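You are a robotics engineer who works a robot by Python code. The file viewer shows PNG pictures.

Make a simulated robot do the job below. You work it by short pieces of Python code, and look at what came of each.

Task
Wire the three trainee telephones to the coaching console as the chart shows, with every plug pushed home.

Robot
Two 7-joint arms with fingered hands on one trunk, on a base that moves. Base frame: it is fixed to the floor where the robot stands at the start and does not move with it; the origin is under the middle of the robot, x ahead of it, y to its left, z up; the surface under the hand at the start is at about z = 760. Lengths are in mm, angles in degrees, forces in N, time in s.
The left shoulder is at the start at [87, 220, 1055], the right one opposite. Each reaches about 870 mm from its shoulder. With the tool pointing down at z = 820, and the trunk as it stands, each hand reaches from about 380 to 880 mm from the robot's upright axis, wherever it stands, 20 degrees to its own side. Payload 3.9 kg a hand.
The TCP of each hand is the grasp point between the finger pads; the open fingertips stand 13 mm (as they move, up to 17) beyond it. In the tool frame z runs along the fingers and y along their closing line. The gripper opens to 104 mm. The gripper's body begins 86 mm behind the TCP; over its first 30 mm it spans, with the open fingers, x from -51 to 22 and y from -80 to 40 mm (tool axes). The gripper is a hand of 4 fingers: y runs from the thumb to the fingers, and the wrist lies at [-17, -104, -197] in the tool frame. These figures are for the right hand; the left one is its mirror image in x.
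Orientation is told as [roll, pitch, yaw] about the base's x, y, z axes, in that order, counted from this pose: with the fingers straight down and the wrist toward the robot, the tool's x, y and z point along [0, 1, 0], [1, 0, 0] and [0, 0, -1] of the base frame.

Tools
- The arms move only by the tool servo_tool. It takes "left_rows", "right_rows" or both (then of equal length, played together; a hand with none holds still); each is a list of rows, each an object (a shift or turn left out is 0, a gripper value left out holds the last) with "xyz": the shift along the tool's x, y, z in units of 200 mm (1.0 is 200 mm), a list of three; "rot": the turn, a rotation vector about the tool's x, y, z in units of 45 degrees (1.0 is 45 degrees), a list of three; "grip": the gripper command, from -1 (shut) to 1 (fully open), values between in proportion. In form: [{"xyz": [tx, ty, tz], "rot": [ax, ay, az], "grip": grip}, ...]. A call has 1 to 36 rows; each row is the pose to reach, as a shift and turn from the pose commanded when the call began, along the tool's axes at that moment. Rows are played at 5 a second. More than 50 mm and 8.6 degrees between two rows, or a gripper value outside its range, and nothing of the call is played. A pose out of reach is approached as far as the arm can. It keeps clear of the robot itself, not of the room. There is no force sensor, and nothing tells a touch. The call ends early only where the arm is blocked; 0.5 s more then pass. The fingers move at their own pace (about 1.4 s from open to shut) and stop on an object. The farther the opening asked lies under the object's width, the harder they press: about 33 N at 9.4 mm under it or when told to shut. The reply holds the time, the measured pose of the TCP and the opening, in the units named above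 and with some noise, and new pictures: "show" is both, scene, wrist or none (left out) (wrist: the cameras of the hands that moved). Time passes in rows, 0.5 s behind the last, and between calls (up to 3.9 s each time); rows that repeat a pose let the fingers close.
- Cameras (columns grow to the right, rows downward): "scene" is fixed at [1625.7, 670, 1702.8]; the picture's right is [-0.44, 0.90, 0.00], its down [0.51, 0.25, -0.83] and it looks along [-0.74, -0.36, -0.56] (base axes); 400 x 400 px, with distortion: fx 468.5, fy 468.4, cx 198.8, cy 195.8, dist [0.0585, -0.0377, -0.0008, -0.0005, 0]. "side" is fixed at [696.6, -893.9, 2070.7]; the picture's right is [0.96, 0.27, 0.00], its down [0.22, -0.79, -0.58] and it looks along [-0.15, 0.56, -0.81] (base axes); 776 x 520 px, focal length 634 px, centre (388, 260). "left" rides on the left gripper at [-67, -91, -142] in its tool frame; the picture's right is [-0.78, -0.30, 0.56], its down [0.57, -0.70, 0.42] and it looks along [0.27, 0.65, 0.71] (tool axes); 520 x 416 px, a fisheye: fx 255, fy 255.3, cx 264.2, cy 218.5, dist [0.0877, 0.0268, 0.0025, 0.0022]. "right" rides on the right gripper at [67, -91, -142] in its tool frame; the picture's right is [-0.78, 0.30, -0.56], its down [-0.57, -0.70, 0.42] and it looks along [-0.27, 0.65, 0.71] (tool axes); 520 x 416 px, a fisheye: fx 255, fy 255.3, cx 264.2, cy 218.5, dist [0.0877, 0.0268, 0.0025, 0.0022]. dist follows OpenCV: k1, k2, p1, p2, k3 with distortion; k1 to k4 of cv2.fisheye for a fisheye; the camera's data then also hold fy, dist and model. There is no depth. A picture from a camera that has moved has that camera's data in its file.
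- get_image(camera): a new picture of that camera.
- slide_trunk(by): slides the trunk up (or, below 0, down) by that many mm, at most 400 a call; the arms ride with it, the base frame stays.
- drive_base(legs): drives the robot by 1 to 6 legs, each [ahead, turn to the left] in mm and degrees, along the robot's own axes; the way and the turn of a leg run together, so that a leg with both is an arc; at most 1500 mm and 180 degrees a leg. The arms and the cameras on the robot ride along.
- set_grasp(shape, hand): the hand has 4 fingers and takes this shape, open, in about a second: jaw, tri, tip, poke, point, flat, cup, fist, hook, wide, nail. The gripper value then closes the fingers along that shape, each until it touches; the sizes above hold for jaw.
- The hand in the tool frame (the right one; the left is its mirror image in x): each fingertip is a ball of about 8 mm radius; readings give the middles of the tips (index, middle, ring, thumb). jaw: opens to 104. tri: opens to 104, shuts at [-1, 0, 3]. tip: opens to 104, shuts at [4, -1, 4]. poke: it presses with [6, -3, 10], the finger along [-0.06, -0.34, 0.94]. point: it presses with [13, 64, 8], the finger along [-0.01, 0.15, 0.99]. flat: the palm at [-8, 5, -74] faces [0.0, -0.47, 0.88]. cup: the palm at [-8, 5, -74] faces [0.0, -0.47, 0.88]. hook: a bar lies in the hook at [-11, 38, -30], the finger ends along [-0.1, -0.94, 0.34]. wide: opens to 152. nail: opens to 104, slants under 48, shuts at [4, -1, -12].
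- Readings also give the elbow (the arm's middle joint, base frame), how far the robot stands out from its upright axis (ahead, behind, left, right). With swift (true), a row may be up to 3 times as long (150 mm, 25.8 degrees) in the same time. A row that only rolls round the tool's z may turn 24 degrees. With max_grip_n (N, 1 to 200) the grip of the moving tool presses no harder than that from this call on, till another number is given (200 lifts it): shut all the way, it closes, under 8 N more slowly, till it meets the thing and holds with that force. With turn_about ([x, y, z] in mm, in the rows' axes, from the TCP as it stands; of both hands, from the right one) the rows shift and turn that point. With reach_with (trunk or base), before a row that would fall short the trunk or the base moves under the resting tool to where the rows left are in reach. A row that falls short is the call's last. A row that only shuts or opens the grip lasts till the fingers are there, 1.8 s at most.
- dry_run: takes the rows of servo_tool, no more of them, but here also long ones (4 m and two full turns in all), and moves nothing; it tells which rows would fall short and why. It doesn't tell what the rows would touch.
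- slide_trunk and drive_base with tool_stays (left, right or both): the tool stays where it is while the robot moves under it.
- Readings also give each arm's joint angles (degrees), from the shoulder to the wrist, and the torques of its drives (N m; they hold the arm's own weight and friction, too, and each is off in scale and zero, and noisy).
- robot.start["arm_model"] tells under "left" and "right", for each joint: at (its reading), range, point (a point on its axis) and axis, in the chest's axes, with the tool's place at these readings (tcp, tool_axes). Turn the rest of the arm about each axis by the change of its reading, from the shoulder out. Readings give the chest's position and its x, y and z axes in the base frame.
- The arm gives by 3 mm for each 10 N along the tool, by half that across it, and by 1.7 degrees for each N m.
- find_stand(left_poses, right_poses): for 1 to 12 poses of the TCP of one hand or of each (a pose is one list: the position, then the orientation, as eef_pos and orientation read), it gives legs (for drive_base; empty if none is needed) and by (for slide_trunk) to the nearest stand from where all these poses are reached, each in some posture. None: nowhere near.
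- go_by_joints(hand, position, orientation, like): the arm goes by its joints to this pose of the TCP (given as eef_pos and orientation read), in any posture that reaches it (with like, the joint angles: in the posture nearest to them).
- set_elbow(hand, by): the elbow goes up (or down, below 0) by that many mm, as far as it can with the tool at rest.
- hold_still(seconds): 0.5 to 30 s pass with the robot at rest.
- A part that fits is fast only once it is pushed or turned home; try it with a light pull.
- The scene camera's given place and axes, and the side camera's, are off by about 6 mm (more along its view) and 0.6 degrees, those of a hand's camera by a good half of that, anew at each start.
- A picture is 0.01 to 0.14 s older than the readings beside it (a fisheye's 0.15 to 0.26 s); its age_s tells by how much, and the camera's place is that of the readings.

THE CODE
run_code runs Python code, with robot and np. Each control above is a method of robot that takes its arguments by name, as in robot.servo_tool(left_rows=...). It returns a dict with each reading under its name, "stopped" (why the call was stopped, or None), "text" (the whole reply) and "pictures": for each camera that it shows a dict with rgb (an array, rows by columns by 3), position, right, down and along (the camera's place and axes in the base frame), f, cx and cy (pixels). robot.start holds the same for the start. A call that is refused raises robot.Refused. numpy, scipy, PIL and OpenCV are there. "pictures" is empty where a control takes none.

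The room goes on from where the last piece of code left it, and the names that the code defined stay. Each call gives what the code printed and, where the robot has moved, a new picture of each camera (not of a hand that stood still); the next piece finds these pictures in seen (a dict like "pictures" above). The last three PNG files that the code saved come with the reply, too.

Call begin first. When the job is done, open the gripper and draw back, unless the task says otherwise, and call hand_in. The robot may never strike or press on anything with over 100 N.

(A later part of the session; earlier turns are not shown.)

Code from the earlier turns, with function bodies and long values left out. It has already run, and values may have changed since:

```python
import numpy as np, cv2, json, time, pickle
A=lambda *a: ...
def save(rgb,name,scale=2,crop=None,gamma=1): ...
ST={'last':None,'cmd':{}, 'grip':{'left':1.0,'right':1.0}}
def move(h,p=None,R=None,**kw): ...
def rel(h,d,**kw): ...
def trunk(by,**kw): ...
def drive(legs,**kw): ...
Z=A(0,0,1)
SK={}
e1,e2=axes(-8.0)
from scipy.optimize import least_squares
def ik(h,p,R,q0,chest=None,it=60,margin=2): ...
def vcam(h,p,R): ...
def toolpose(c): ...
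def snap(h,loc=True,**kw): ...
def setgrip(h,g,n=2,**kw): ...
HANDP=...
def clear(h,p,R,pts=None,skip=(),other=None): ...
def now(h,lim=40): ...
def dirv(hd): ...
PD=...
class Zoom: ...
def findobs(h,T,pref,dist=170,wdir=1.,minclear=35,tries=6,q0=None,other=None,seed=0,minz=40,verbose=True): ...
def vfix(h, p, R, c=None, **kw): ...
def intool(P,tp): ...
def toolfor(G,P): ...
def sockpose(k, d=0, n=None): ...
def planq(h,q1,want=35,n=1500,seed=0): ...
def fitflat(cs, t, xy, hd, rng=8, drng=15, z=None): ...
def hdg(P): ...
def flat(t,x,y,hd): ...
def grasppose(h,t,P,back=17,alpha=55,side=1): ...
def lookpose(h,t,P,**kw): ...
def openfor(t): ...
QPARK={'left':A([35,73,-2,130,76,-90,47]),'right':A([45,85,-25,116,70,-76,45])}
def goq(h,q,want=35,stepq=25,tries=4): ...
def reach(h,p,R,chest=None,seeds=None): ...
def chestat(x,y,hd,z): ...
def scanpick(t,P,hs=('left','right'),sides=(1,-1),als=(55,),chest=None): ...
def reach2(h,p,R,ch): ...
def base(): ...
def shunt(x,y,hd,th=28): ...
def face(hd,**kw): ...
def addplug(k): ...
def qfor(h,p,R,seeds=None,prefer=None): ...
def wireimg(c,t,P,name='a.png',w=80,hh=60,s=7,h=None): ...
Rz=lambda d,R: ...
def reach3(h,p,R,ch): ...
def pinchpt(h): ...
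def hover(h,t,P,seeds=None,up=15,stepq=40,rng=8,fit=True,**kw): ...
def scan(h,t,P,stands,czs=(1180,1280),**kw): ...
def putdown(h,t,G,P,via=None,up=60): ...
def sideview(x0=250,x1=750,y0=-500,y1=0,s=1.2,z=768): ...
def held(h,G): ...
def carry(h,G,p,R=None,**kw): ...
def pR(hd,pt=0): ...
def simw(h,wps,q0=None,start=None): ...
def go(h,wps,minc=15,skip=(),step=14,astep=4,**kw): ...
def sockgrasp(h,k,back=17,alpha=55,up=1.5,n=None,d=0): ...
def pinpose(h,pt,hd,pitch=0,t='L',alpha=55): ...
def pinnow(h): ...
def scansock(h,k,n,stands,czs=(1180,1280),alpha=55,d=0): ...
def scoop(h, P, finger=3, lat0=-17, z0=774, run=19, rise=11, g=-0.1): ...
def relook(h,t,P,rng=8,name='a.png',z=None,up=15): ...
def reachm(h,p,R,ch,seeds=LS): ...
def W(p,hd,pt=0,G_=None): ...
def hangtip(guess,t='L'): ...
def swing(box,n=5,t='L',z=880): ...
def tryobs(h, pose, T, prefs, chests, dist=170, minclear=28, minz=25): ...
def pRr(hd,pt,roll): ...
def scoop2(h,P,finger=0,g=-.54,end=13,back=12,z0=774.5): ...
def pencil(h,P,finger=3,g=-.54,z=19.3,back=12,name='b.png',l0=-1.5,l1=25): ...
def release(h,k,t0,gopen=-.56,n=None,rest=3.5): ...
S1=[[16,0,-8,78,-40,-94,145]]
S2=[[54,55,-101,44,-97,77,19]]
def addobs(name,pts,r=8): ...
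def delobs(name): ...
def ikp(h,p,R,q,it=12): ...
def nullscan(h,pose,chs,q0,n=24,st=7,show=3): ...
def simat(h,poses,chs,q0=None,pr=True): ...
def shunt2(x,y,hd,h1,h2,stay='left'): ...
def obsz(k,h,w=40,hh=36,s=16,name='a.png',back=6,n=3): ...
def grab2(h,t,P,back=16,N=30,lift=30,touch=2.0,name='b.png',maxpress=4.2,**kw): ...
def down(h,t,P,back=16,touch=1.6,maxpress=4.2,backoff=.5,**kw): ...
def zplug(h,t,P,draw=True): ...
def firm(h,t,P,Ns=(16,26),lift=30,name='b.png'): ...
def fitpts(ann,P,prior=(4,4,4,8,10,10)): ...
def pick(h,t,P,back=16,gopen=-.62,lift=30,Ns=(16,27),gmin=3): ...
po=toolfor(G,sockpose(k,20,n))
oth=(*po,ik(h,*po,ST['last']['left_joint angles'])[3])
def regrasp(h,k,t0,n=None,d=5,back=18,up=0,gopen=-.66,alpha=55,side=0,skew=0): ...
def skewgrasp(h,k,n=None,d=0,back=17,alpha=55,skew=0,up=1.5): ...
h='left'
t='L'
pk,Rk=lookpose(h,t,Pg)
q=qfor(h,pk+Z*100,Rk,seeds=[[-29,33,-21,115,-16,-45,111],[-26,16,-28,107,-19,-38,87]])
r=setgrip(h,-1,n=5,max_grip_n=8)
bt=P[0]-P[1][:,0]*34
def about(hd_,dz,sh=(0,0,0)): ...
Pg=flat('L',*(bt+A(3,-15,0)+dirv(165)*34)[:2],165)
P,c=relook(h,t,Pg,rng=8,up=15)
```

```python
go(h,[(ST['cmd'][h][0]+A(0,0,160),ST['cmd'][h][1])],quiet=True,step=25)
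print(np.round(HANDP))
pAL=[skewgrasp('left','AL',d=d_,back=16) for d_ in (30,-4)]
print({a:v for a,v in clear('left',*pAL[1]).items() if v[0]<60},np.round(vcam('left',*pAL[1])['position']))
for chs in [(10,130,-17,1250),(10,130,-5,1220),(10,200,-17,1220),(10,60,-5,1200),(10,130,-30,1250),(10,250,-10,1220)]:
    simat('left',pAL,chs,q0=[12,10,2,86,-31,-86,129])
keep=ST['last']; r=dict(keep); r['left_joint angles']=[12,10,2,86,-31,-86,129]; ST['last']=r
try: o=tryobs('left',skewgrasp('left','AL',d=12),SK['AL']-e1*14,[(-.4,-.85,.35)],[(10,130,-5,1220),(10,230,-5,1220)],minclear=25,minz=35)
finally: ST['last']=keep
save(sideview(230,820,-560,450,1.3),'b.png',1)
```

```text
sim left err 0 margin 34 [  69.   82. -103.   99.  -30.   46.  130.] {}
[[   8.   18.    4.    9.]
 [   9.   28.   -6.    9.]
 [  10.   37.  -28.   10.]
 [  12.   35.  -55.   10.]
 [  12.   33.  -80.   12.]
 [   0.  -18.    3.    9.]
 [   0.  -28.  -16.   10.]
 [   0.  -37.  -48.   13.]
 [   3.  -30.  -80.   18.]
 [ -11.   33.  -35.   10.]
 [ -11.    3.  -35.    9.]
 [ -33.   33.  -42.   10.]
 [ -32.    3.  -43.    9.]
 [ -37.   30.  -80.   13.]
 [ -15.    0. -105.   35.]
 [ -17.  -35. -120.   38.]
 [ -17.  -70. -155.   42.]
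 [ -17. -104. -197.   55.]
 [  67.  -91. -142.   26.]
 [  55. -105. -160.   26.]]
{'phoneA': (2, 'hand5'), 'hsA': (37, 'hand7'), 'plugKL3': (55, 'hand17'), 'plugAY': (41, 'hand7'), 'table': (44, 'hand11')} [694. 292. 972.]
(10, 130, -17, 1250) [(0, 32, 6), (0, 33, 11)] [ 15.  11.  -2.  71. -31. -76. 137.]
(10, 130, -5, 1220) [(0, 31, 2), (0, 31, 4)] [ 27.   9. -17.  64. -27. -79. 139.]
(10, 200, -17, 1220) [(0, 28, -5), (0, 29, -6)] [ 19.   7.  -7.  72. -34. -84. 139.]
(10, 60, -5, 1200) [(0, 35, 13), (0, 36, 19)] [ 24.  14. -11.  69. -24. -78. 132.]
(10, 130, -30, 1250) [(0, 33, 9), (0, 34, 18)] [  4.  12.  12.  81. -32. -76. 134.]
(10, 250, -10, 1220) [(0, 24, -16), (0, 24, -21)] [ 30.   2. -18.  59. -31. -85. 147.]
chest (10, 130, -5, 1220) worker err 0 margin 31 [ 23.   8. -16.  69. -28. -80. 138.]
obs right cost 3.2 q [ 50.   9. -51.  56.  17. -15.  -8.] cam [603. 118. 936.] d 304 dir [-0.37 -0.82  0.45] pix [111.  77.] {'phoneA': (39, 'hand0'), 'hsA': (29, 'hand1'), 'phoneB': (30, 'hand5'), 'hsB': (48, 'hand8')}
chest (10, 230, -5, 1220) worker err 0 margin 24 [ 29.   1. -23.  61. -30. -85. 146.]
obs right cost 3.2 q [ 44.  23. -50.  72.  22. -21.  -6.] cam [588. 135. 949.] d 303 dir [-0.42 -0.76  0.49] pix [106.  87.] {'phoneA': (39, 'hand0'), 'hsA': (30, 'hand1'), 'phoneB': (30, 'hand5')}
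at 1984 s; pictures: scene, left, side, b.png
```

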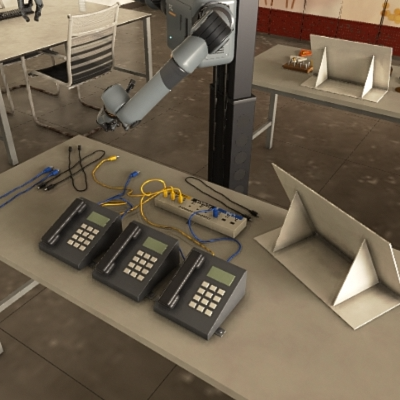

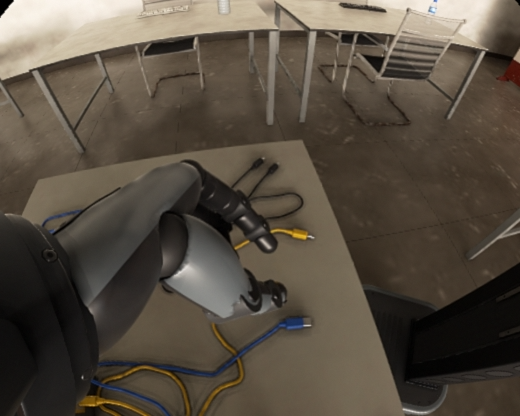

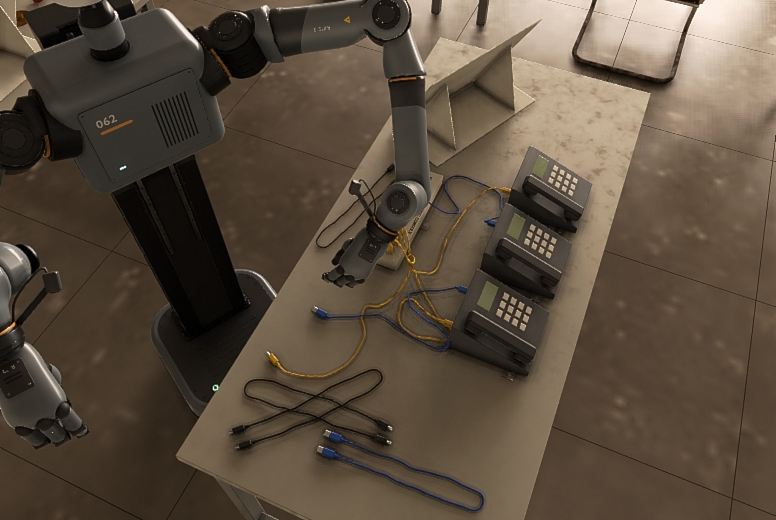

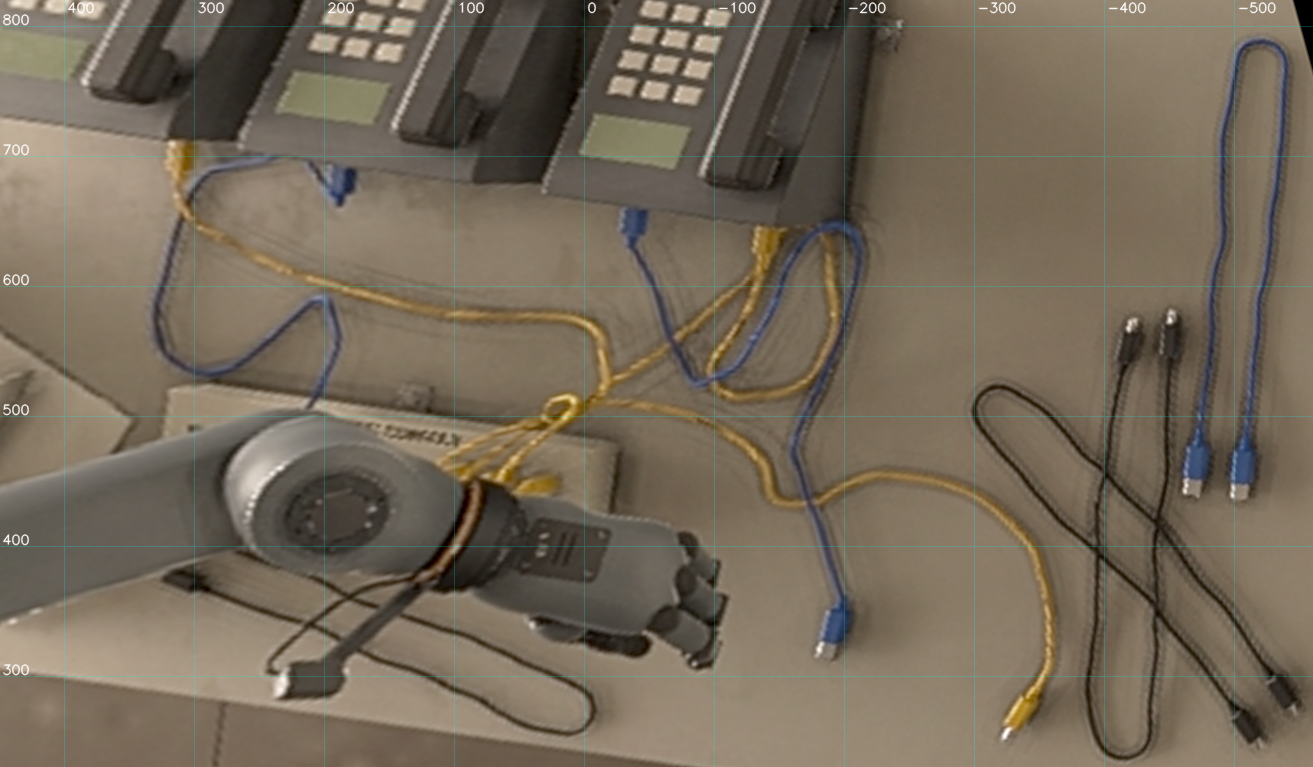

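```python
for chs in [(10,0,-5,1200),(10,-40,-10,1180),(10,0,-17,1200),(10,0,-30,1200),(10,-60,-20,1170),(10,30,-30,1130),(10,30,-10,1130)]:
    simat('left',pAL,chs,q0=[12,10,2,86,-31,-86,129])
pCP=[skewgrasp('right','CP',d=d_,back=16) for d_ in (30,-4)]
print({a:v for a,v in clear('right',*pCP[1]).items() if v[0]<60})
for chs in [(10,30,0,1200),(10,100,0,1200),(10,100,10,1200),(10,30,10,1200),(10,-40,10,1200)]:
    for S in (S1,S2): simat('right',pCP,chs,q0=S[0])
```

```text
(10, 0, -5, 1200) [(0, 39, 23), (0, 40, 24)] [ 23.  18.  -7.  69. -20. -74. 128.]
(10, -40, -10, 1180) [(0, 39, 29), (0, 41, 28)] [ 17.  22.   3.  75. -18. -74. 121.]
(10, 0, -17, 1200) [(0, 39, 25), (0, 40, 26)] [ 10.  20.   8.  79. -22. -74. 123.]
(10, 0, -30, 1200) [(0, 40, 29), (0, 41, 29)] [ -2.  20.  24.  87. -20. -74. 120.]
(10, -60, -20, 1170) [(0, 39, 34), (0, 41, 32)] [  7.  25.  18.  82. -16. -74. 116.]
(10, 30, -30, 1130) [(0, 29, 24), (0, 30, 28)] [  4.  16.  27.  97. -24. -84. 112.]
(10, 30, -10, 1130) [(0, 28, 19), (0, 30, 22)] [ 20.  16.   2.  83. -24. -85. 120.]
{'phoneB': (52, 'hand15'), 'hsB': (45, 'hand18'), 'phoneC': (2, 'hand5'), 'hsC': (26, 'hand1'), 'plugKY2': (32, 'hand16'), 'plugCY': (4, 'hand1'), 'plugKY1': (32, 'hand16'), 'plugCL': (4, 'hand6'), 'plugKY3': (32, 'hand16'), 'table': (44, 'hand11')}
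(10, 30, 0, 1200) [(0, 13, 199), (0, 14, 214)] [ 31.  -9. -20.  59. -38. -97. 156.]
(10, 30, 0, 1200) [(0, 30, 199), (0, 31, 214)] [  83.   23. -107.   57. -111.   83.    7.]
(10, 100, 0, 1200) [(0, 18, 199), (0, 19, 214)] [ 26.  -4. -15.  66. -38. -94. 149.]
(10, 100, 0, 1200) [(0, 33, 199), (0, 34, 214)] [  81.   34. -107.   65. -114.   80.    6.]
(10, 100, 10, 1200) [(0, 18, 199), (0, 20, 214)] [ 18.  -2.  -4.  77. -43. -94. 145.]
(10, 100, 10, 1200) [(0, 32, 199), (0, 34, 214)] [  79.   50. -107.   76. -116.   81.   11.]
(10, 30, 10, 1200) [(0, 14, 199), (0, 16, 214)] [ 22.  -7.  -9.  71. -45. -98. 151.]
(10, 30, 10, 1200) [(0, 30, 199), (0, 31, 214)] [  81.   39. -109.   70. -111.   83.   14.]
(10, -40, 10, 1200) [(0, 10, 199), (0, 11, 214)] [  28.  -11.  -12.   61.  -44. -100.  158.]
(10, -40, 10, 1200) [(0, 28, 199), (0, 29, 214)] [  82.   27. -109.   60. -106.   86.   13.]
at 1984 s; pictures: none, as the robot has not moved
```

```python
addobs('arch',[(464,58,860),(455,-5,875),(500,-30,860),(480,30,870),(510,-40,800),(455,-5,800),(464,58,800)],6)
keep=ST['last']
for seed in ([26,-4,-15,66,-38,-94,149],[81,34,-107,65,-114,80,6]):
    r=dict(keep); r['right_joint angles']=seed; ST['last']=r
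    try: o=tryobs('right',skewgrasp('right','CP',d=12),SK['CP']-e1*14,[(-.35,.85,.35)],[(10,100,0,1220),(10,100,12,1220),(10,20,0,1220)],minclear=25,minz=35)
    finally: ST['last']=keep
scan('right','P',flat('P',372,315,70),[(10,100,0),(10,100,12),(-50,100,10),(-80,200,0)])
```

```text
chest (10, 100, 0, 1220) worker err 0 margin 19 [ 22.  -4. -17.  68. -39. -93. 151.]
obs left cost 5.0 q [ 29.  27. -57.  91.  -1. -43.  43.] cam [468.  87. 921.] d 299 dir [-0.6   0.69  0.4 ] pix [375.  85.] {'chart': (46, 'fore'), 'phoneB': (30, 'hand11'), 'hsB': (44, 'hand11'), 'plugKY2': (35, 'hand18'), 'plugKY1': (35, 'hand18'), 'plugBL': (35, 'hand5'), 'plugKL3': (30, 'hand15'), 'arch': (30, 'hand18'), 'other': (35, 'hand14/hand17')}
chest (10, 100, 12, 1220) worker err 0 margin 21 [ 13.  -2.  -4.  80. -44. -93. 146.]
obs left cost 5.3 q [ 33.  16. -62.  84. -13. -40.  42.] cam [451.  96. 916.] d 313 dir [-0.62  0.69  0.37] pix [396.  74.] {'phoneB': (45, 'hand11'), 'plugKY2': (36, 'hand18'), 'plugKY1': (31, 'hand18'), 'plugBL': (34, 'hand5'), 'plugKL3': (32, 'hand8'), 'arch': (31, 'hand18'), 'other': (35, 'hand14/hand17')}
chest (10, 20, 0, 1220) worker err 0 margin 13 [ 28. -10. -22.  59. -39. -96. 158.]
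obs left cost 7.6 q [ 27.  41. -44. 101.  40. -56.  35.] cam [505. 115. 990.] d 334 dir [-0.43  0.7   0.57] pix [400.  93.] {'chart': (44, 'fore'), 'phoneB': (43, 'hand13'), 'plugBL': (31, 'hand0'), 'plugKL3': (30, 'hand7'), 'other': (35, 'hand18/hand17')}
chest (10, 100, 0, 1220) worker err 0 margin 35 [  79.   33. -108.   66. -116.   80.    9.]
obs left cost 5.0 q [ 29.  26. -56.  90.  -2. -45.  44.] cam [470.  83. 922.] d 295 dir [-0.6   0.69  0.41] pix [380.  82.] {'chart': (49, 'fore'), 'phoneB': (30, 'hand11'), 'hsB': (44, 'hand11'), 'plugKY2': (36, 'hand18'), 'plugKY1': (36, 'hand18'), 'plugBL': (35, 'hand5'), 'plugKL3': (30, 'hand15'), 'arch': (30, 'hand18'), 'other': (35, 'hand14/hand17')}
chest (10, 100, 12, 1220) worker err 0 margin 35 [  76.   52. -108.   79. -117.   80.   15.]
obs left cost 5.3 q [ 33.  16. -62.  84. -13. -40.  42.] cam [451.  96. 916.] d 313 dir [-0.62  0.69  0.37] pix [396.  74.] {'phoneB': (45, 'hand11'), 'plugKY2': (36, 'hand18'), 'plugKY1': (31, 'hand18'), 'plugBL': (34, 'hand5'), 'plugKL3': (32, 'hand8'), 'arch': (31, 'hand18'), 'other': (35, 'hand14/hand17')}
chest (10, 20, 0, 1220) worker err 0 margin 32 [  81.   21. -107.   57. -112.   83.   10.]
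obs left cost 6.7 q [ 29.  46. -56. 107.  30. -51.  48.] cam [460.  87. 976.] d 329 dir [-0.57  0.63  0.53] pix [357.  91.] {'console': (31, 'hand6'), 'plugKY1': (38, 'hand5'), 'plugBL': (39, 'hand11'), 'plugKL3': (30, 'hand14'), 'other': (34, 'hand18/hand17')}
right {'table': (14, 'hand11')}
  [10, 100, 0] 1180 [(22, [11, 0, -80, 93, -31, -86, 134]), (17, [92, -6, -107, 91, -136, 78, 3])]
  [10, 100, 0] 1280 [(20, [8, -2, -80, 75, -37, -71, 143]), (17, [-4, -5, -58, 89, 139, 66, -67])]
  [10, 100, 12] 1180 [(27, [3, 4, -72, 99, -38, -87, 134]), (25, [94, 2, -111, 98, -133, 80, 13])]
  [10, 100, 12] 1280 [(26, [2, 3, -71, 82, -41, -74, 144]), (22, [-7, 0, -52, 96, 138, 69, -63])]
  [-50, 100, 10] 1180 [(28, [14, 6, -70, 95, -27, -86, 135]), (29, [93, 7, -111, 93, -134, 73, 4])]
  [-50, 100, 10] 1280 [(26, [11, 3, -70, 77, -32, -71, 143]), (20, [79, -1, -117, 76, -143, 69, 5])]
  [-80, 200, 0] 1180 [(36, [16, 16, -70, 104, -20, -79, 129]), (25, [-2, 3, -57, 101, -34, -71, 110])]
  [-80, 200, 0] 1280 [(35, [12, 13, -71, 85, -28, -64, 136]), (23, [-4, 1, -55, 83, -40, -55, 119])]
at 1984 s; pictures: none, as the robot has not moved
```

```python
goq('left',QPARK['left'])
bx,by,bh=base(); print(bx,by,bh)
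face(-75); drive([[-190,0]]); face(0); bx,by,bh=base(); drive([[float(8-bx),0]]); face(12); print(base())
now('left'); now('right')
h='right'; t='P'
Pg=flat('P',378,312,72); pk,Rk=lookpose(h,t,Pg)
q=qfor(h,pk+Z*170,Rk,seeds=[[3,4,-72,99,-38,-87,134]]); print(q,planq(h,q))
save(sideview(230,520,-60,420,2.2),'b.png',1)
```

```text
goq vias 0 clear 35
left t 1991.7 pos [ 488.5 -219.2 1272.7] rpy [ -7.3  -2.7 -45.4] gap 20.1 err [-0.18 -0.62  1.39] [-0.12  0.17 -0.2 ] 
   q [ 36.7  85.4  -6.3 129.7  83.8 -79.9  48.3] elbow [ 374.3  199.4 1295.9] stopped None
left clear {}
-68.2 -83.4 -37.6
base [-68.7, -86.7, -75.5] None
base [-114.4, 96.6, -75.2] None
base [-112.9, 100.2, -2.0] None
base [6.9, 94.9, -2.0] None
base [4.7, 91.9, 12.1] None
[ 4.7 91.9 12.1]
left clear {}
right clear {}
qfor [-10.  -2. -66. 117. -47. -91. 110.] margin 21
[ -9.91  -1.62 -66.18 116.77 -47.21 -91.01 110.3 ] ([array([ -9.91,  -1.62, -66.18, 116.77, -47.21, -91.01, 110.3 ])], np.float64(-83.010704182325))
at 2004 s; pictures: scene, right, left, side, b.png
```

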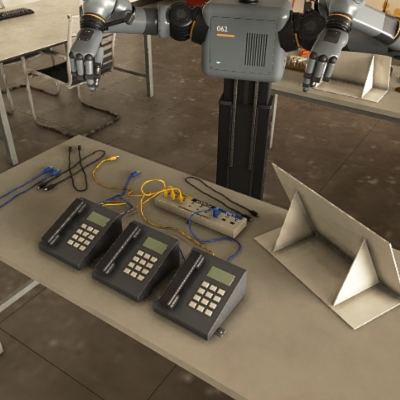

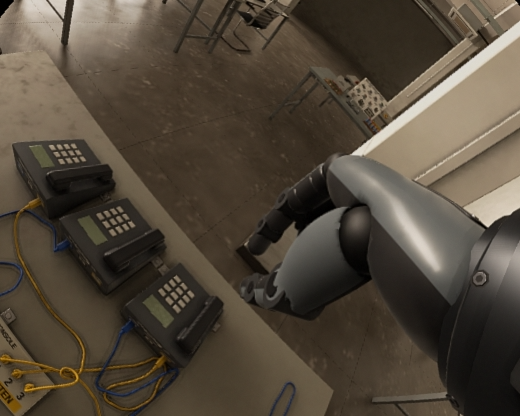

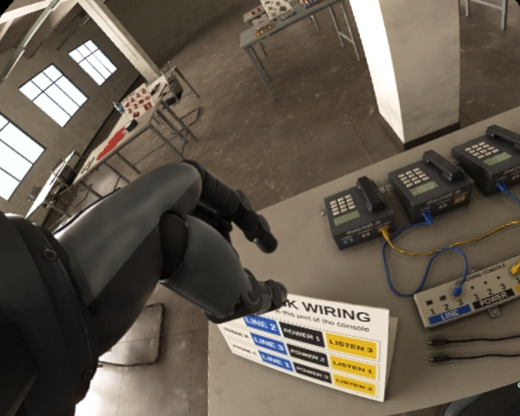

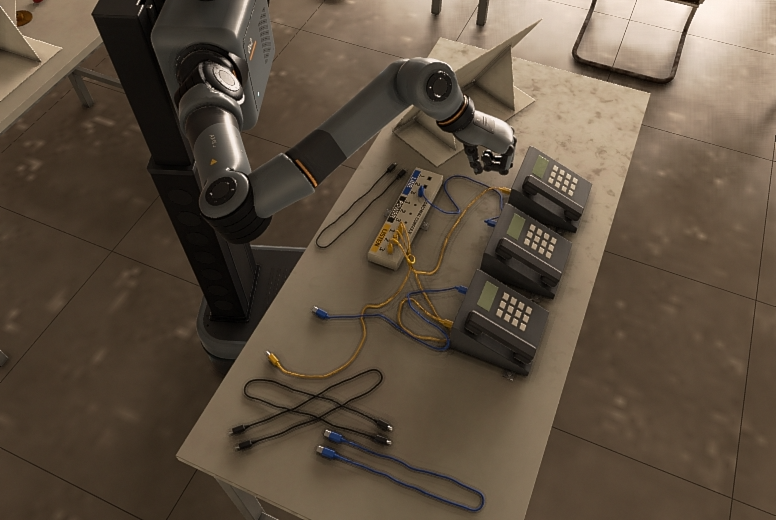

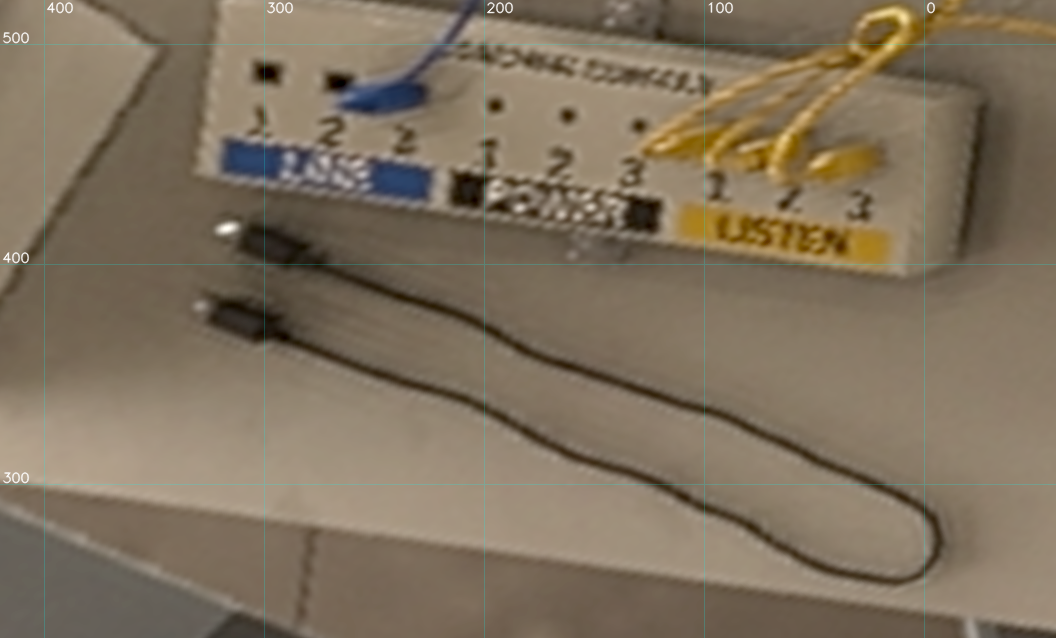

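```python
drive([[-80,0]])
Pg=flat('P',383,313,70); pk,Rk=lookpose(h,t,Pg)
setgrip(h,openfor(t),max_grip_n=200)
q=qfor(h,pk+Z*70,Rk,seeds=[[14,6,-70,95,-27,-86,135]]); print(q,planq(h,q))
print(clear(h,*grasppose(h,t,Pg)))
goq(h,q)
go(h,[(pk+Z*12,Rk)],step=20)
c=snap(h); wireimg(c,t,Pg,h=h,w=110,hh=80,s=7)
```

```text
base [-73.7, 71.2, 12.3] None
qfor [  8.   6. -63.  98. -31. -82. 129.] margin 29
[  7.8    6.33 -62.8   98.02 -30.93 -82.28 128.55] ([array([  7.8 ,   6.33, -62.8 ,  98.02, -30.93, -82.28, 128.55])], np.float64(-21.870596527742606))
{'chart': (88, 'hand0'), 'console': (29, 'hand2'), 'phoneA': (298, 'hand2'), 'hsA': (312, 'hand2'), 'phoneB': (298, 'hand2'), 'hsB': (312, 'hand2'), 'phoneC': (298, 'hand2'), 'hsC': (332, 'hand4'), 'plugKY2': (139, 'hand14'), 'plugCY': (308, 'hand14'), 'plugKY1': (107, 'hand14'), 'plugBL': (253, 'hand2'), 'plugKL3': (71, 'hand2'), 'plugAY': (253, 'hand2'), 'plugCL': (262, 'hand4'), 'plugKY3': (168, 'hand16'), 'arch': (164, 'hand13'), 'table': (14, 'hand11'), 'other': (316, 'hand19/hand5')}
goq vias 0 clear -22
right t 2012.4 pos [359.2 254.5 875.9] rpy [ 34.4   8.  -36. ] gap 18.9 err [-0.39  0.5  -0.6 ] [ 0.13  0.01 -0.09] 
   q [ 10.    8.  -64.7  98.6 -29.  -83.6 131. ] elbow [ 111.  -122.8 1000.2] stopped None
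right clear {}
sim right err 0 margin 30 [  8.   7. -65.  89. -32. -75. 136.] {}
right t 2013.4 pos [361.5 255.2 817.5] rpy [ 34.4   7.8 -35.8] gap 18.9 err [ 0.35  0.5  -1.64] [ 0.03 -0.12  0.11] 
   q [  9.3   7.6 -65.6  88.6 -30.8 -75.2 136.6] elbow [ 107.5 -119.3 1001.3] stopped None
loc right ['KL1', 'KL2', 'KP1', 'KP3', 'AL', 'AP', 'BP', 'BY', 'CP'] shift [-0.44  0.46  0.5 ] [-0.08  0.    0.07] rms 0.09
at 2014 s; pictures: scene, right, left, side, a.png
```

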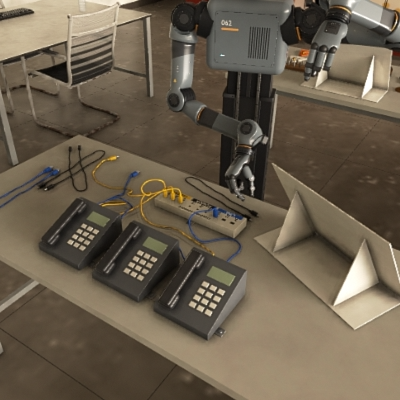

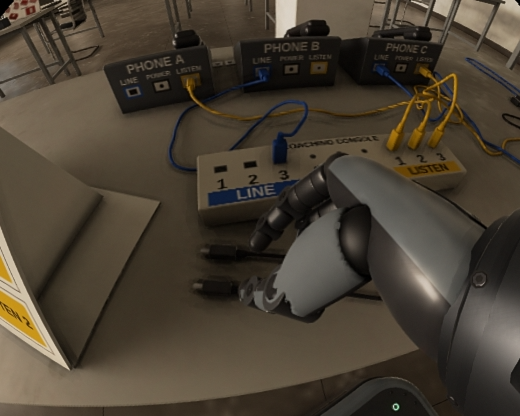

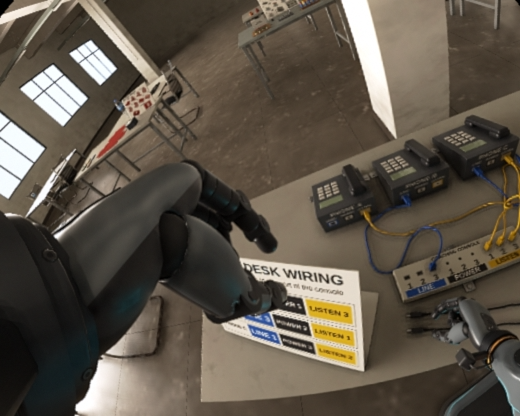

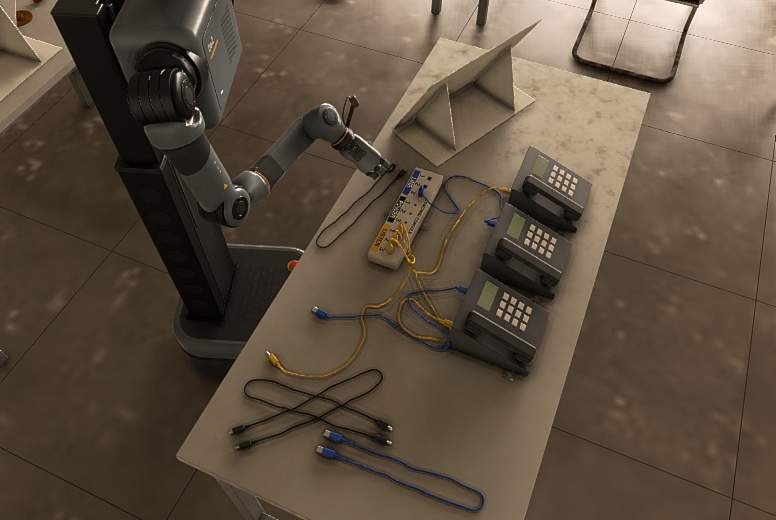

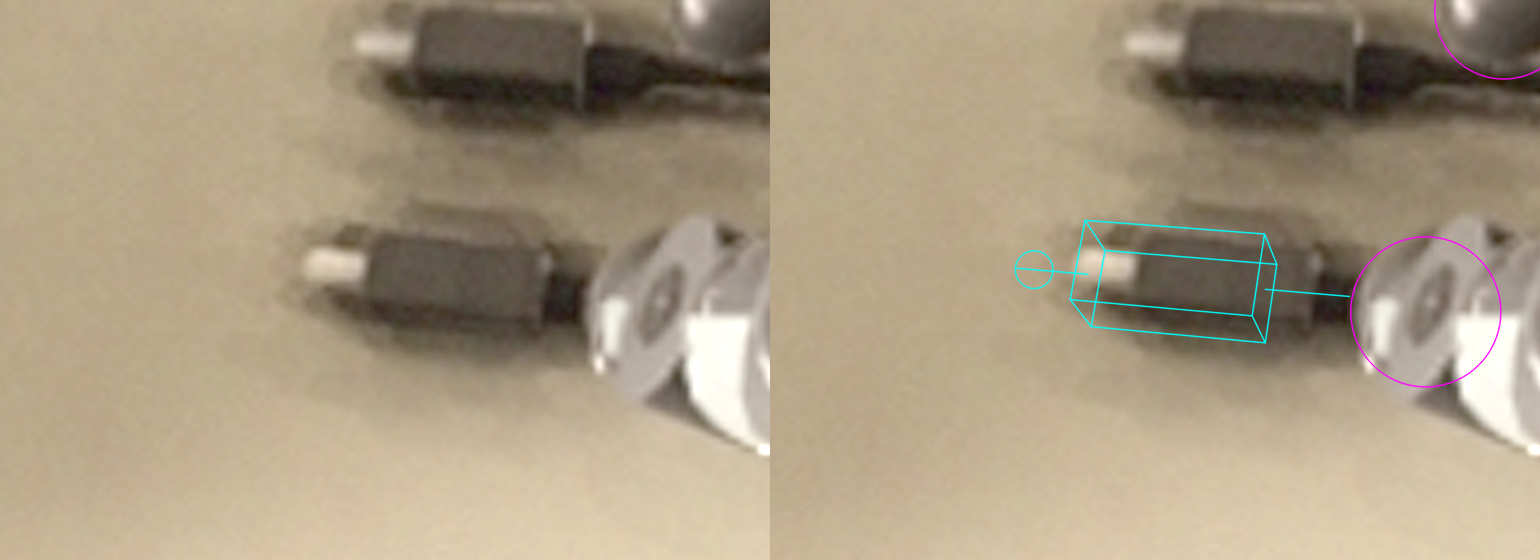

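```python
PD['P'].update(L=25,W=11.6,H=11.6,nl=10)
Pg2=flat('P',*(Pg[0]-Pg[1][:,0]*7.3)[:2],70)
pk,Rk=lookpose(h,t,Pg2); move(h,pk+Z*12-Pg[1][:,0]*6,Rk,quiet=True)
c=snap(h); P,sc=fitflat([c],t,Pg2[0],70,rng=4,drng=6)
z=Zoom(c,Pg2[0]-Pg2[1][:,0]*8,w=70,h=44,s=10); raw=z.im.copy(); z.plug(t,*P)
save(np.hstack([raw,z.im]),'a.png',1); print(P[0],hdg(P),Pg2[0])
```

```text
loc right ['KL1', 'KL2', 'KP1', 'KP2', 'KP3', 'AL', 'AP', 'BP', 'BY', 'CP'] shift [ 0.68  1.21 -0.05] [-0.09  0.05 -0.06] rms 0.09
flat fit [376.4  306.15  75.8 ] score 0.43
[376.4  306.15 768.3 ] 75.80069319836336 [380.5  306.14 768.3 ]
at 2015 s; pictures: scene, right, side, a.png
```

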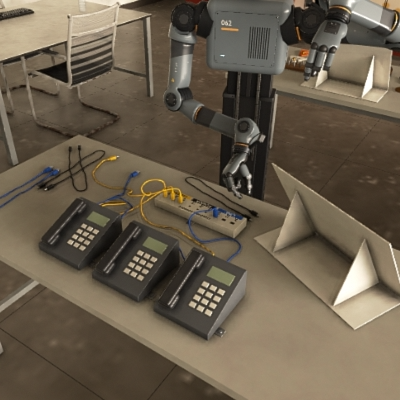

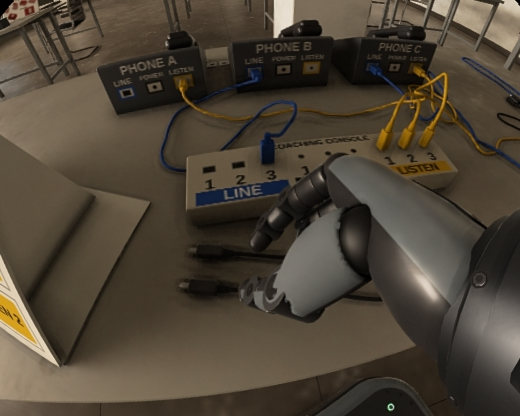

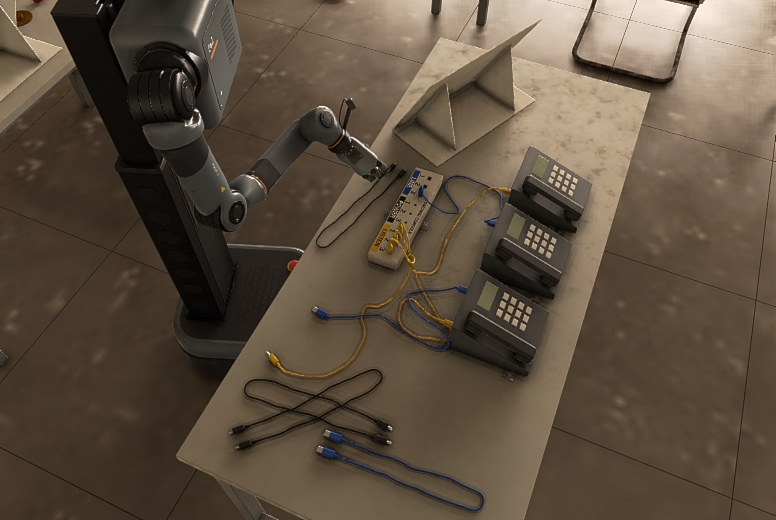

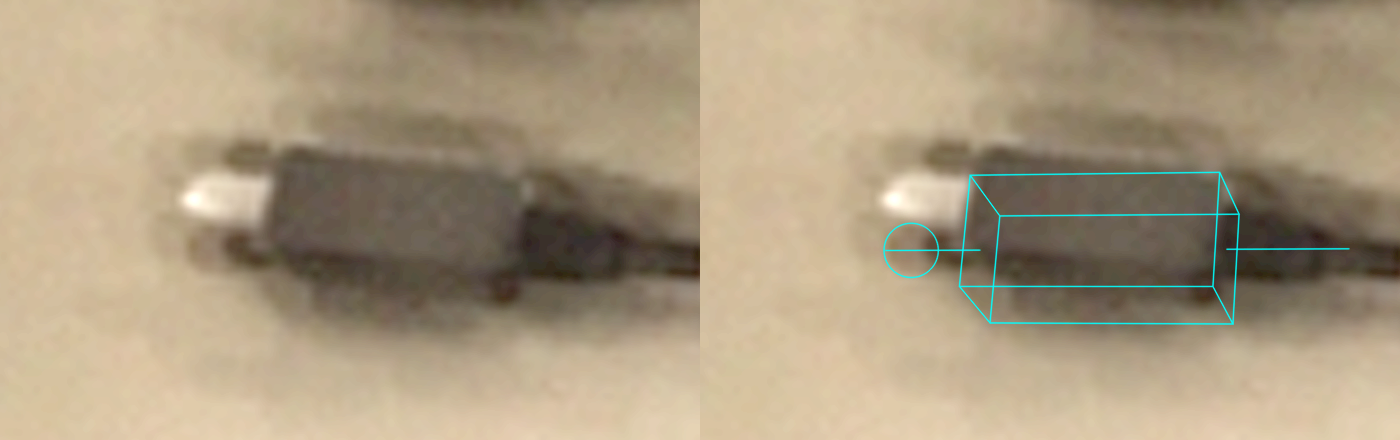

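```python
def manflat(z,t,P,corners):
    # corners: front-left, rear-left, rear-right, front-right of the top face (plug's own left/right)
    d=PD[t]; w=d['W']/2-.4; q=[(0,w),(-d['L'],w),(-d['L'],-w),(0,-w)]
    def res(x):
        p,R=flat(t,*x); return np.concatenate([(z.px(p+R@A(a,b,d['H']/2))-A(uv))/z.s for (a,b),uv in zip(q,corners) if uv is not None])
    s=least_squares(res,[P[0][0],P[0][1],hdg(P)]); print('manflat',s.x,np.round(s.fun,1)); return flat(t,*s.x)
P=manflat(z,t,Pg2,[(266,250),(518,275),(525,173),(280,146)])
G=pick(h,t,P,back=16,gopen=-.66,Ns=(16,25))
```

```text
manflat [379.32 304.77  70.08] [-0.3  0.1 -0.5 -0.   0.5 -0.4  0.3  0.3]
vfix d [ 14.62  40.7  -25.8 ] [-0.13  0.11 -0.1 ]
vfix d [ -0.12   0.61 -17.25] [-0.08  0.17  0.42]
mean corr [-0.87 -0.02  0.81]
pressed 0.4 F [ 0.21 -0.83  2.76]
soft gap 5.6 [0.85 0.26 1.67]
gaps [7.1, 6.4, 6.5, 7.0] [[7.8, 8.6, 3.8], [-0.6, -11.8, 2.8]]
at 2035 s; pictures: scene, right, side, a.png, b.png
```

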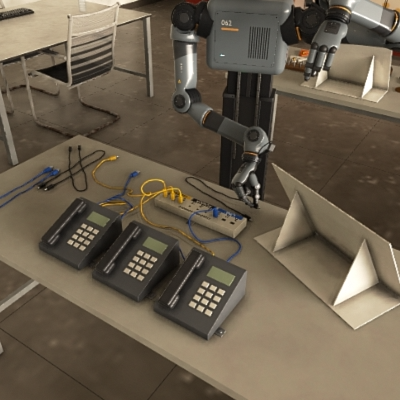

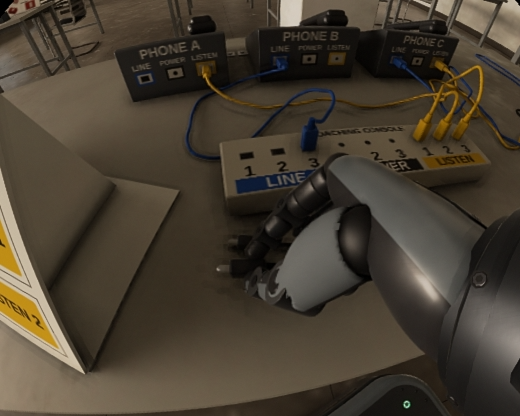

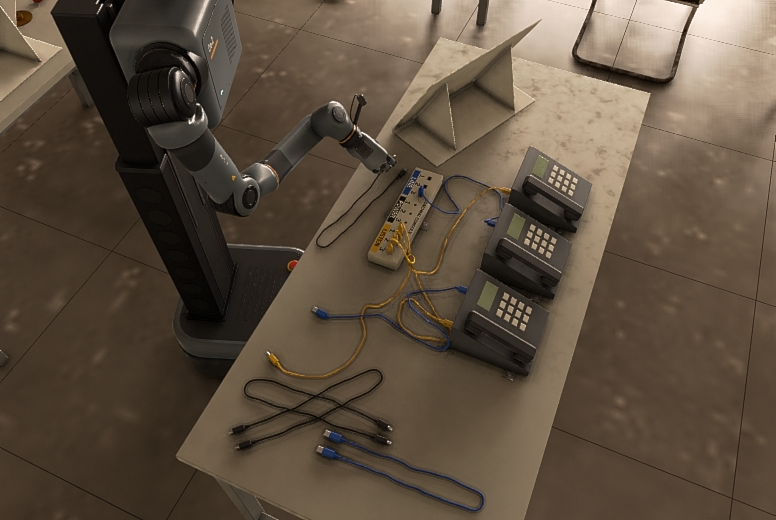

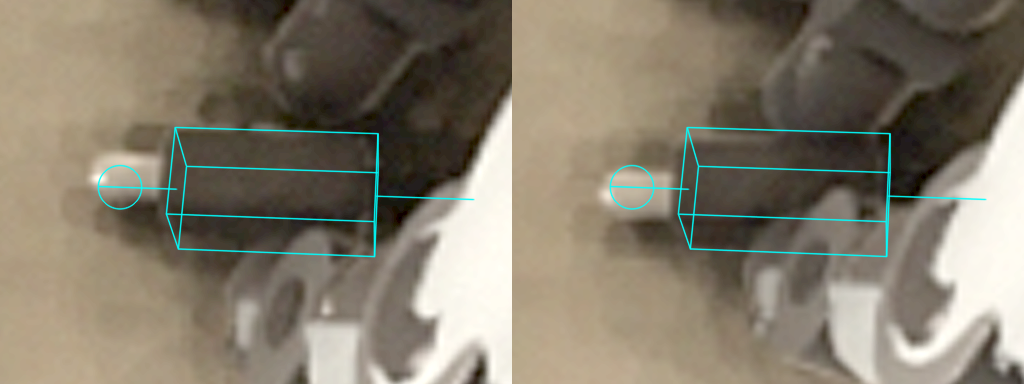

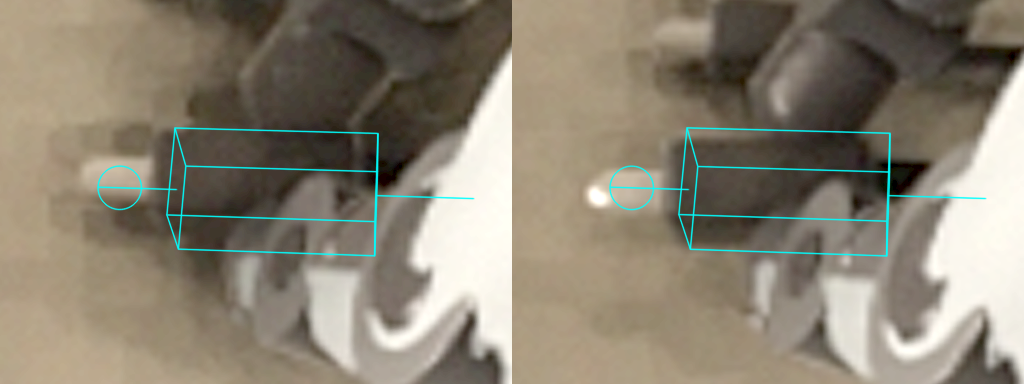

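```python
go(h,[W((385,280,850),68),W((420,190,950),50)],step=16)
trunk(185)
go(h,[W((480,140,1200),45)],step=16)
drive([[80,0]])
go(h,[W((590,110,1170),30)],step=16)
print(ST['last']['right_finger_gap'],base())
save(sideview(230,720,-250,420,1.8),'b.png',1)
```

```text
sim right err 0 margin 18 [  4.   0. -51. 107. -38. -97. 125.] {'console': (34, 'hand1')}
right t 2038.2 pos [405.3 174.8 955.4] rpy [ 33.9   8.2 -56.2] gap 7.0 err [-0.2   0.7   1.09] [-0.06  0.09 -0.03] 
   q [   9.5    5.4  -54.1  108.4  -32.  -101.8  130.2] elbow [ 109.1 -113.4  999.5] stopped None
trunk [-69.7, 78.4, 1468.1] None
sim right err 0 margin 12 [  11.   -3.  -38.  110.  -37. -103.  114.] {}
right t 2042.8 pos [ 462.4  123.5 1207.4] rpy [ 33.9   8.4 -61.1] gap 5.0 err [-1.77 -1.93  3.09] [0.12 0.19 0.07] 
   q [  16.1    5.9  -42.4  112.7  -27.3 -108.2  122.5] elbow [ 146.2 -110.3 1201.3] stopped None
base [9.8, 91.7, 12.1] None
sim right err 0 margin 9 [  11.   -4.  -33.  104.  -41. -104.  125.] {}
right t 2046.0 pos [ 563.4   96.8 1177.3] rpy [ 34.3   7.9 -76.1] gap 5.0 err [-7.54 -3.22  2.99] [-0.22 -0.35  0.01] 
   q [  14.9    4.7  -38.   105.8  -31.6 -108.9  131.3] elbow [ 219.7  -89.  1194.1] stopped None
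5.0 [ 9.5 91.7 12.1]
at 2046 s; pictures: scene, right, left, side, b.png
```

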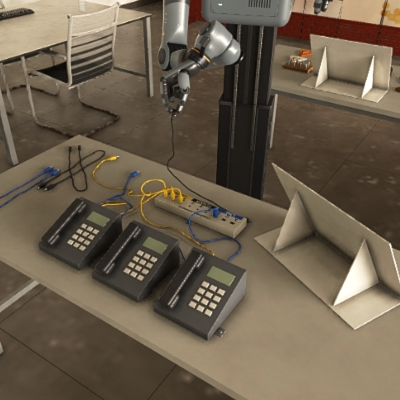

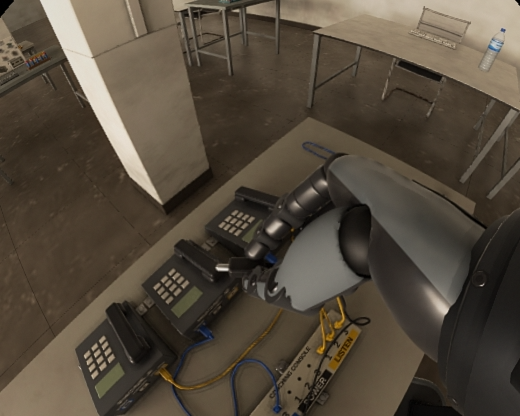

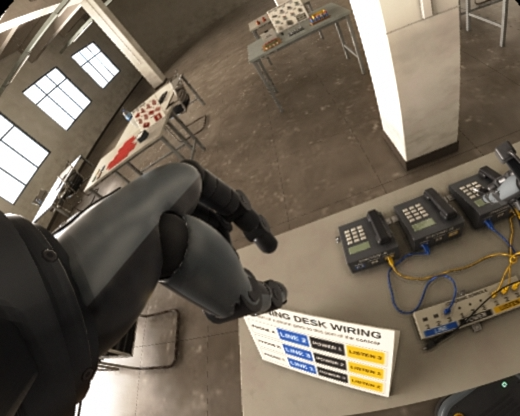

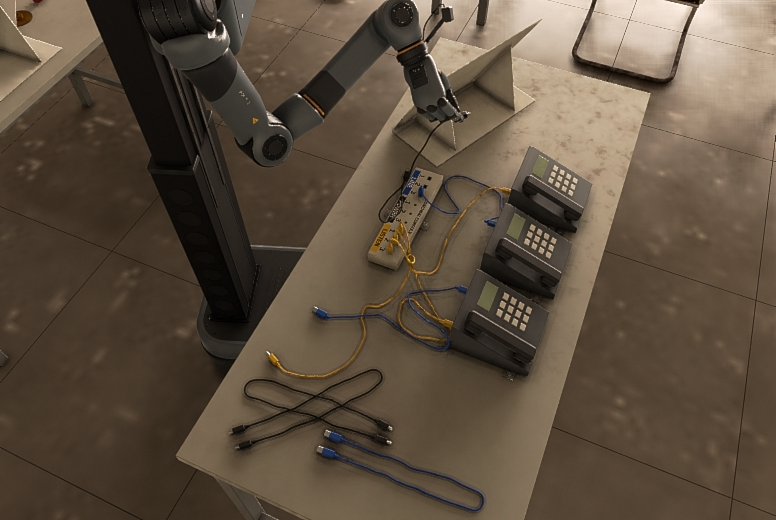

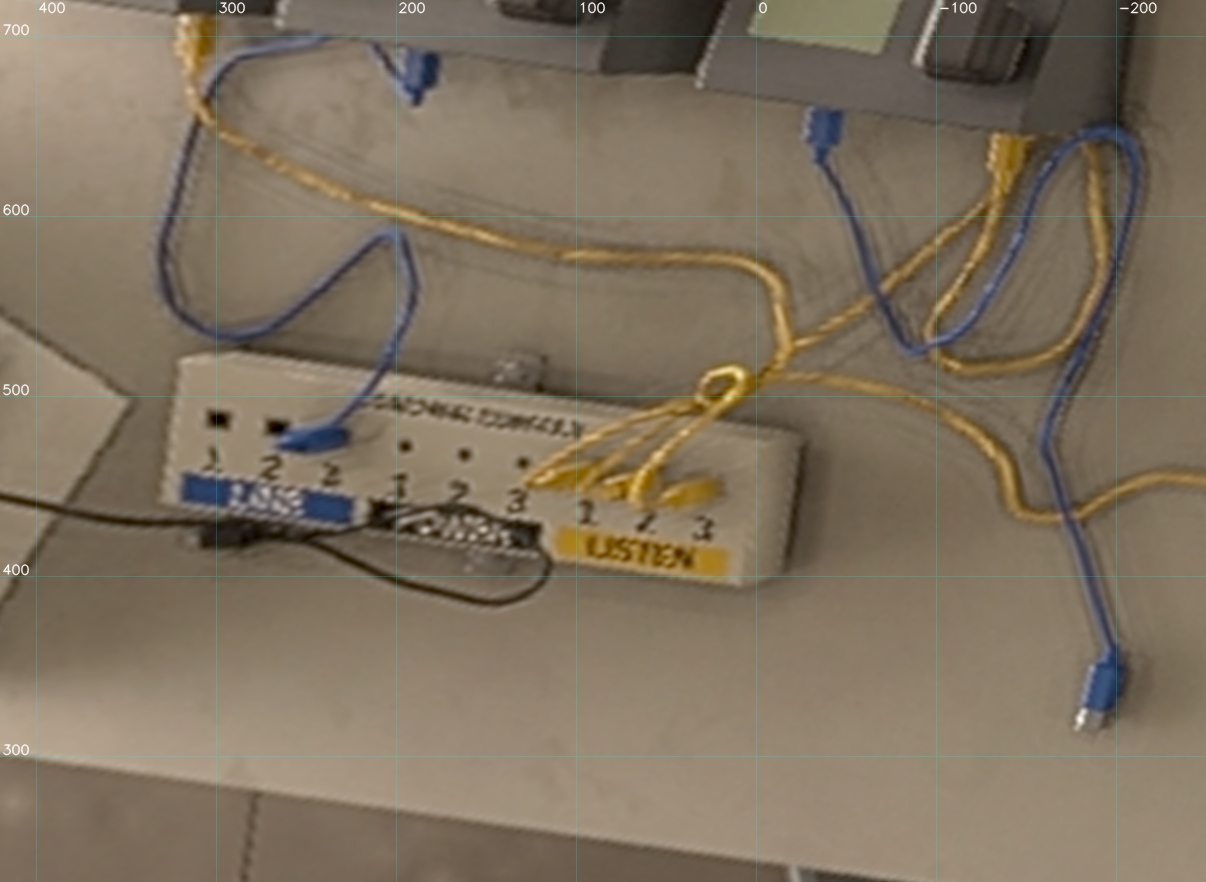

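```python
k='CP'
go(h,[W((635,80,1110),20)],step=16)
trunk(-130)
go(h,[W((625,-20,930),5)],step=16)
trunk(1235-ST['last']['chest position'][2],tool_stays='right')
go(h,[W((612,-108,870),-8),toolfor(G,sockpose(k,30))],step=12,skip=('plugC',))
print(ST['last']['right_finger_gap'])
addobs('cordK',[(420,130,800),(470,120,810),(560,80,800),(570,-60,800),(590,-110,800)],8)
po=toolfor(G,sockpose(k,12)); oth=(*po,ik(h,*po,ST['last']['right_joint angles'])[3])
qs=[findobs('left',SK[k]-e1*12,pref,dist=170,minclear=22,minz=35,wdir=1.5,other=oth) for pref in [(-.35,.85,.35),(-.5,.75,.3)]]
save(sideview(230,720,-250,420,1.8),'b.png',1)
```

```text
sim right err 0 margin 11 [ 16.  -3. -28.  87. -38. -99. 137.] {}
right t 2047.6 pos [ 606.2   71.9 1118. ] rpy [ 34.6   8.4 -85.9] gap 5.0 err [-8.3  -1.58  3.69] [ 0.24 -0.57  0.16] 
   q [  17.     4.   -33.6   91.2  -30.4 -102.5  142.1] elbow [ 229.3  -85.8 1200.7] stopped None
trunk [8.4, 93.2, 1340.9] None
sim right err 0 margin 15 [ 10.  -2. -19.  86. -41. -96. 145.] {}
right t 2051.6 pos [603.5 -23.  933.4] rpy [  33.9    8.2 -101.6] gap 5.0 err [-0.01 -2.01 -0.91] [ 0.02  0.11 -0.43] 
   q [  11.8    6.6  -26.9   87.6  -30.8 -101.5  151.3] elbow [ 212.8 -109.9 1059.4] stopped None
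trunk [8.4, 94.1, 1233.1] None
sim right err 0 margin 7 [ 10.  -3.  -6.  81. -44. -93. 148.] {'plugKY2': (27, 'hand15'), 'plugCY': (5, 'hand1'), 'plugKY1': (34, 'hand16'), 'plugCL': (4, 'hand6'), 'plugKY3': (13, 'hand15'), 'arch': (24, 'hand15')}
every row is in reach
right fingertips at the last pose, as now bent (base frame): [[614.0, -126.0, 804.0], [570.0, -99.0, 846.0], [554.0, -88.0, 841.0], [616.0, -102.0, 803.0]]
Traceback (most recent call last):
  File "code296", line 6, in <module>
    go(h,[W((612,-108,870),-8),toolfor(G,sockpose(k,30))],step=12,skip=('plugC',))
    ~~^^^^^^^^^^^^^^^^^^^^^^^^^^^^^^^^^^^^^^^^^^^^^^^^^^^^^^^^^^^^^^^^^^^^^^^^^^^^
  File "code113", line 13, in go
    if bad or 'every row is in reach' not in r['text']: print(r['text'][:600]); raise RuntimeError('not played %s'%bad)
                                                                                ^^^^^^^^^^^^^^^^^^^^^^^^^^^^^^^^^^^^^^^
RuntimeError: not played {'plugKY3': (13, 'hand15')}
at 2054 s; pictures: scene, right, left, side
```

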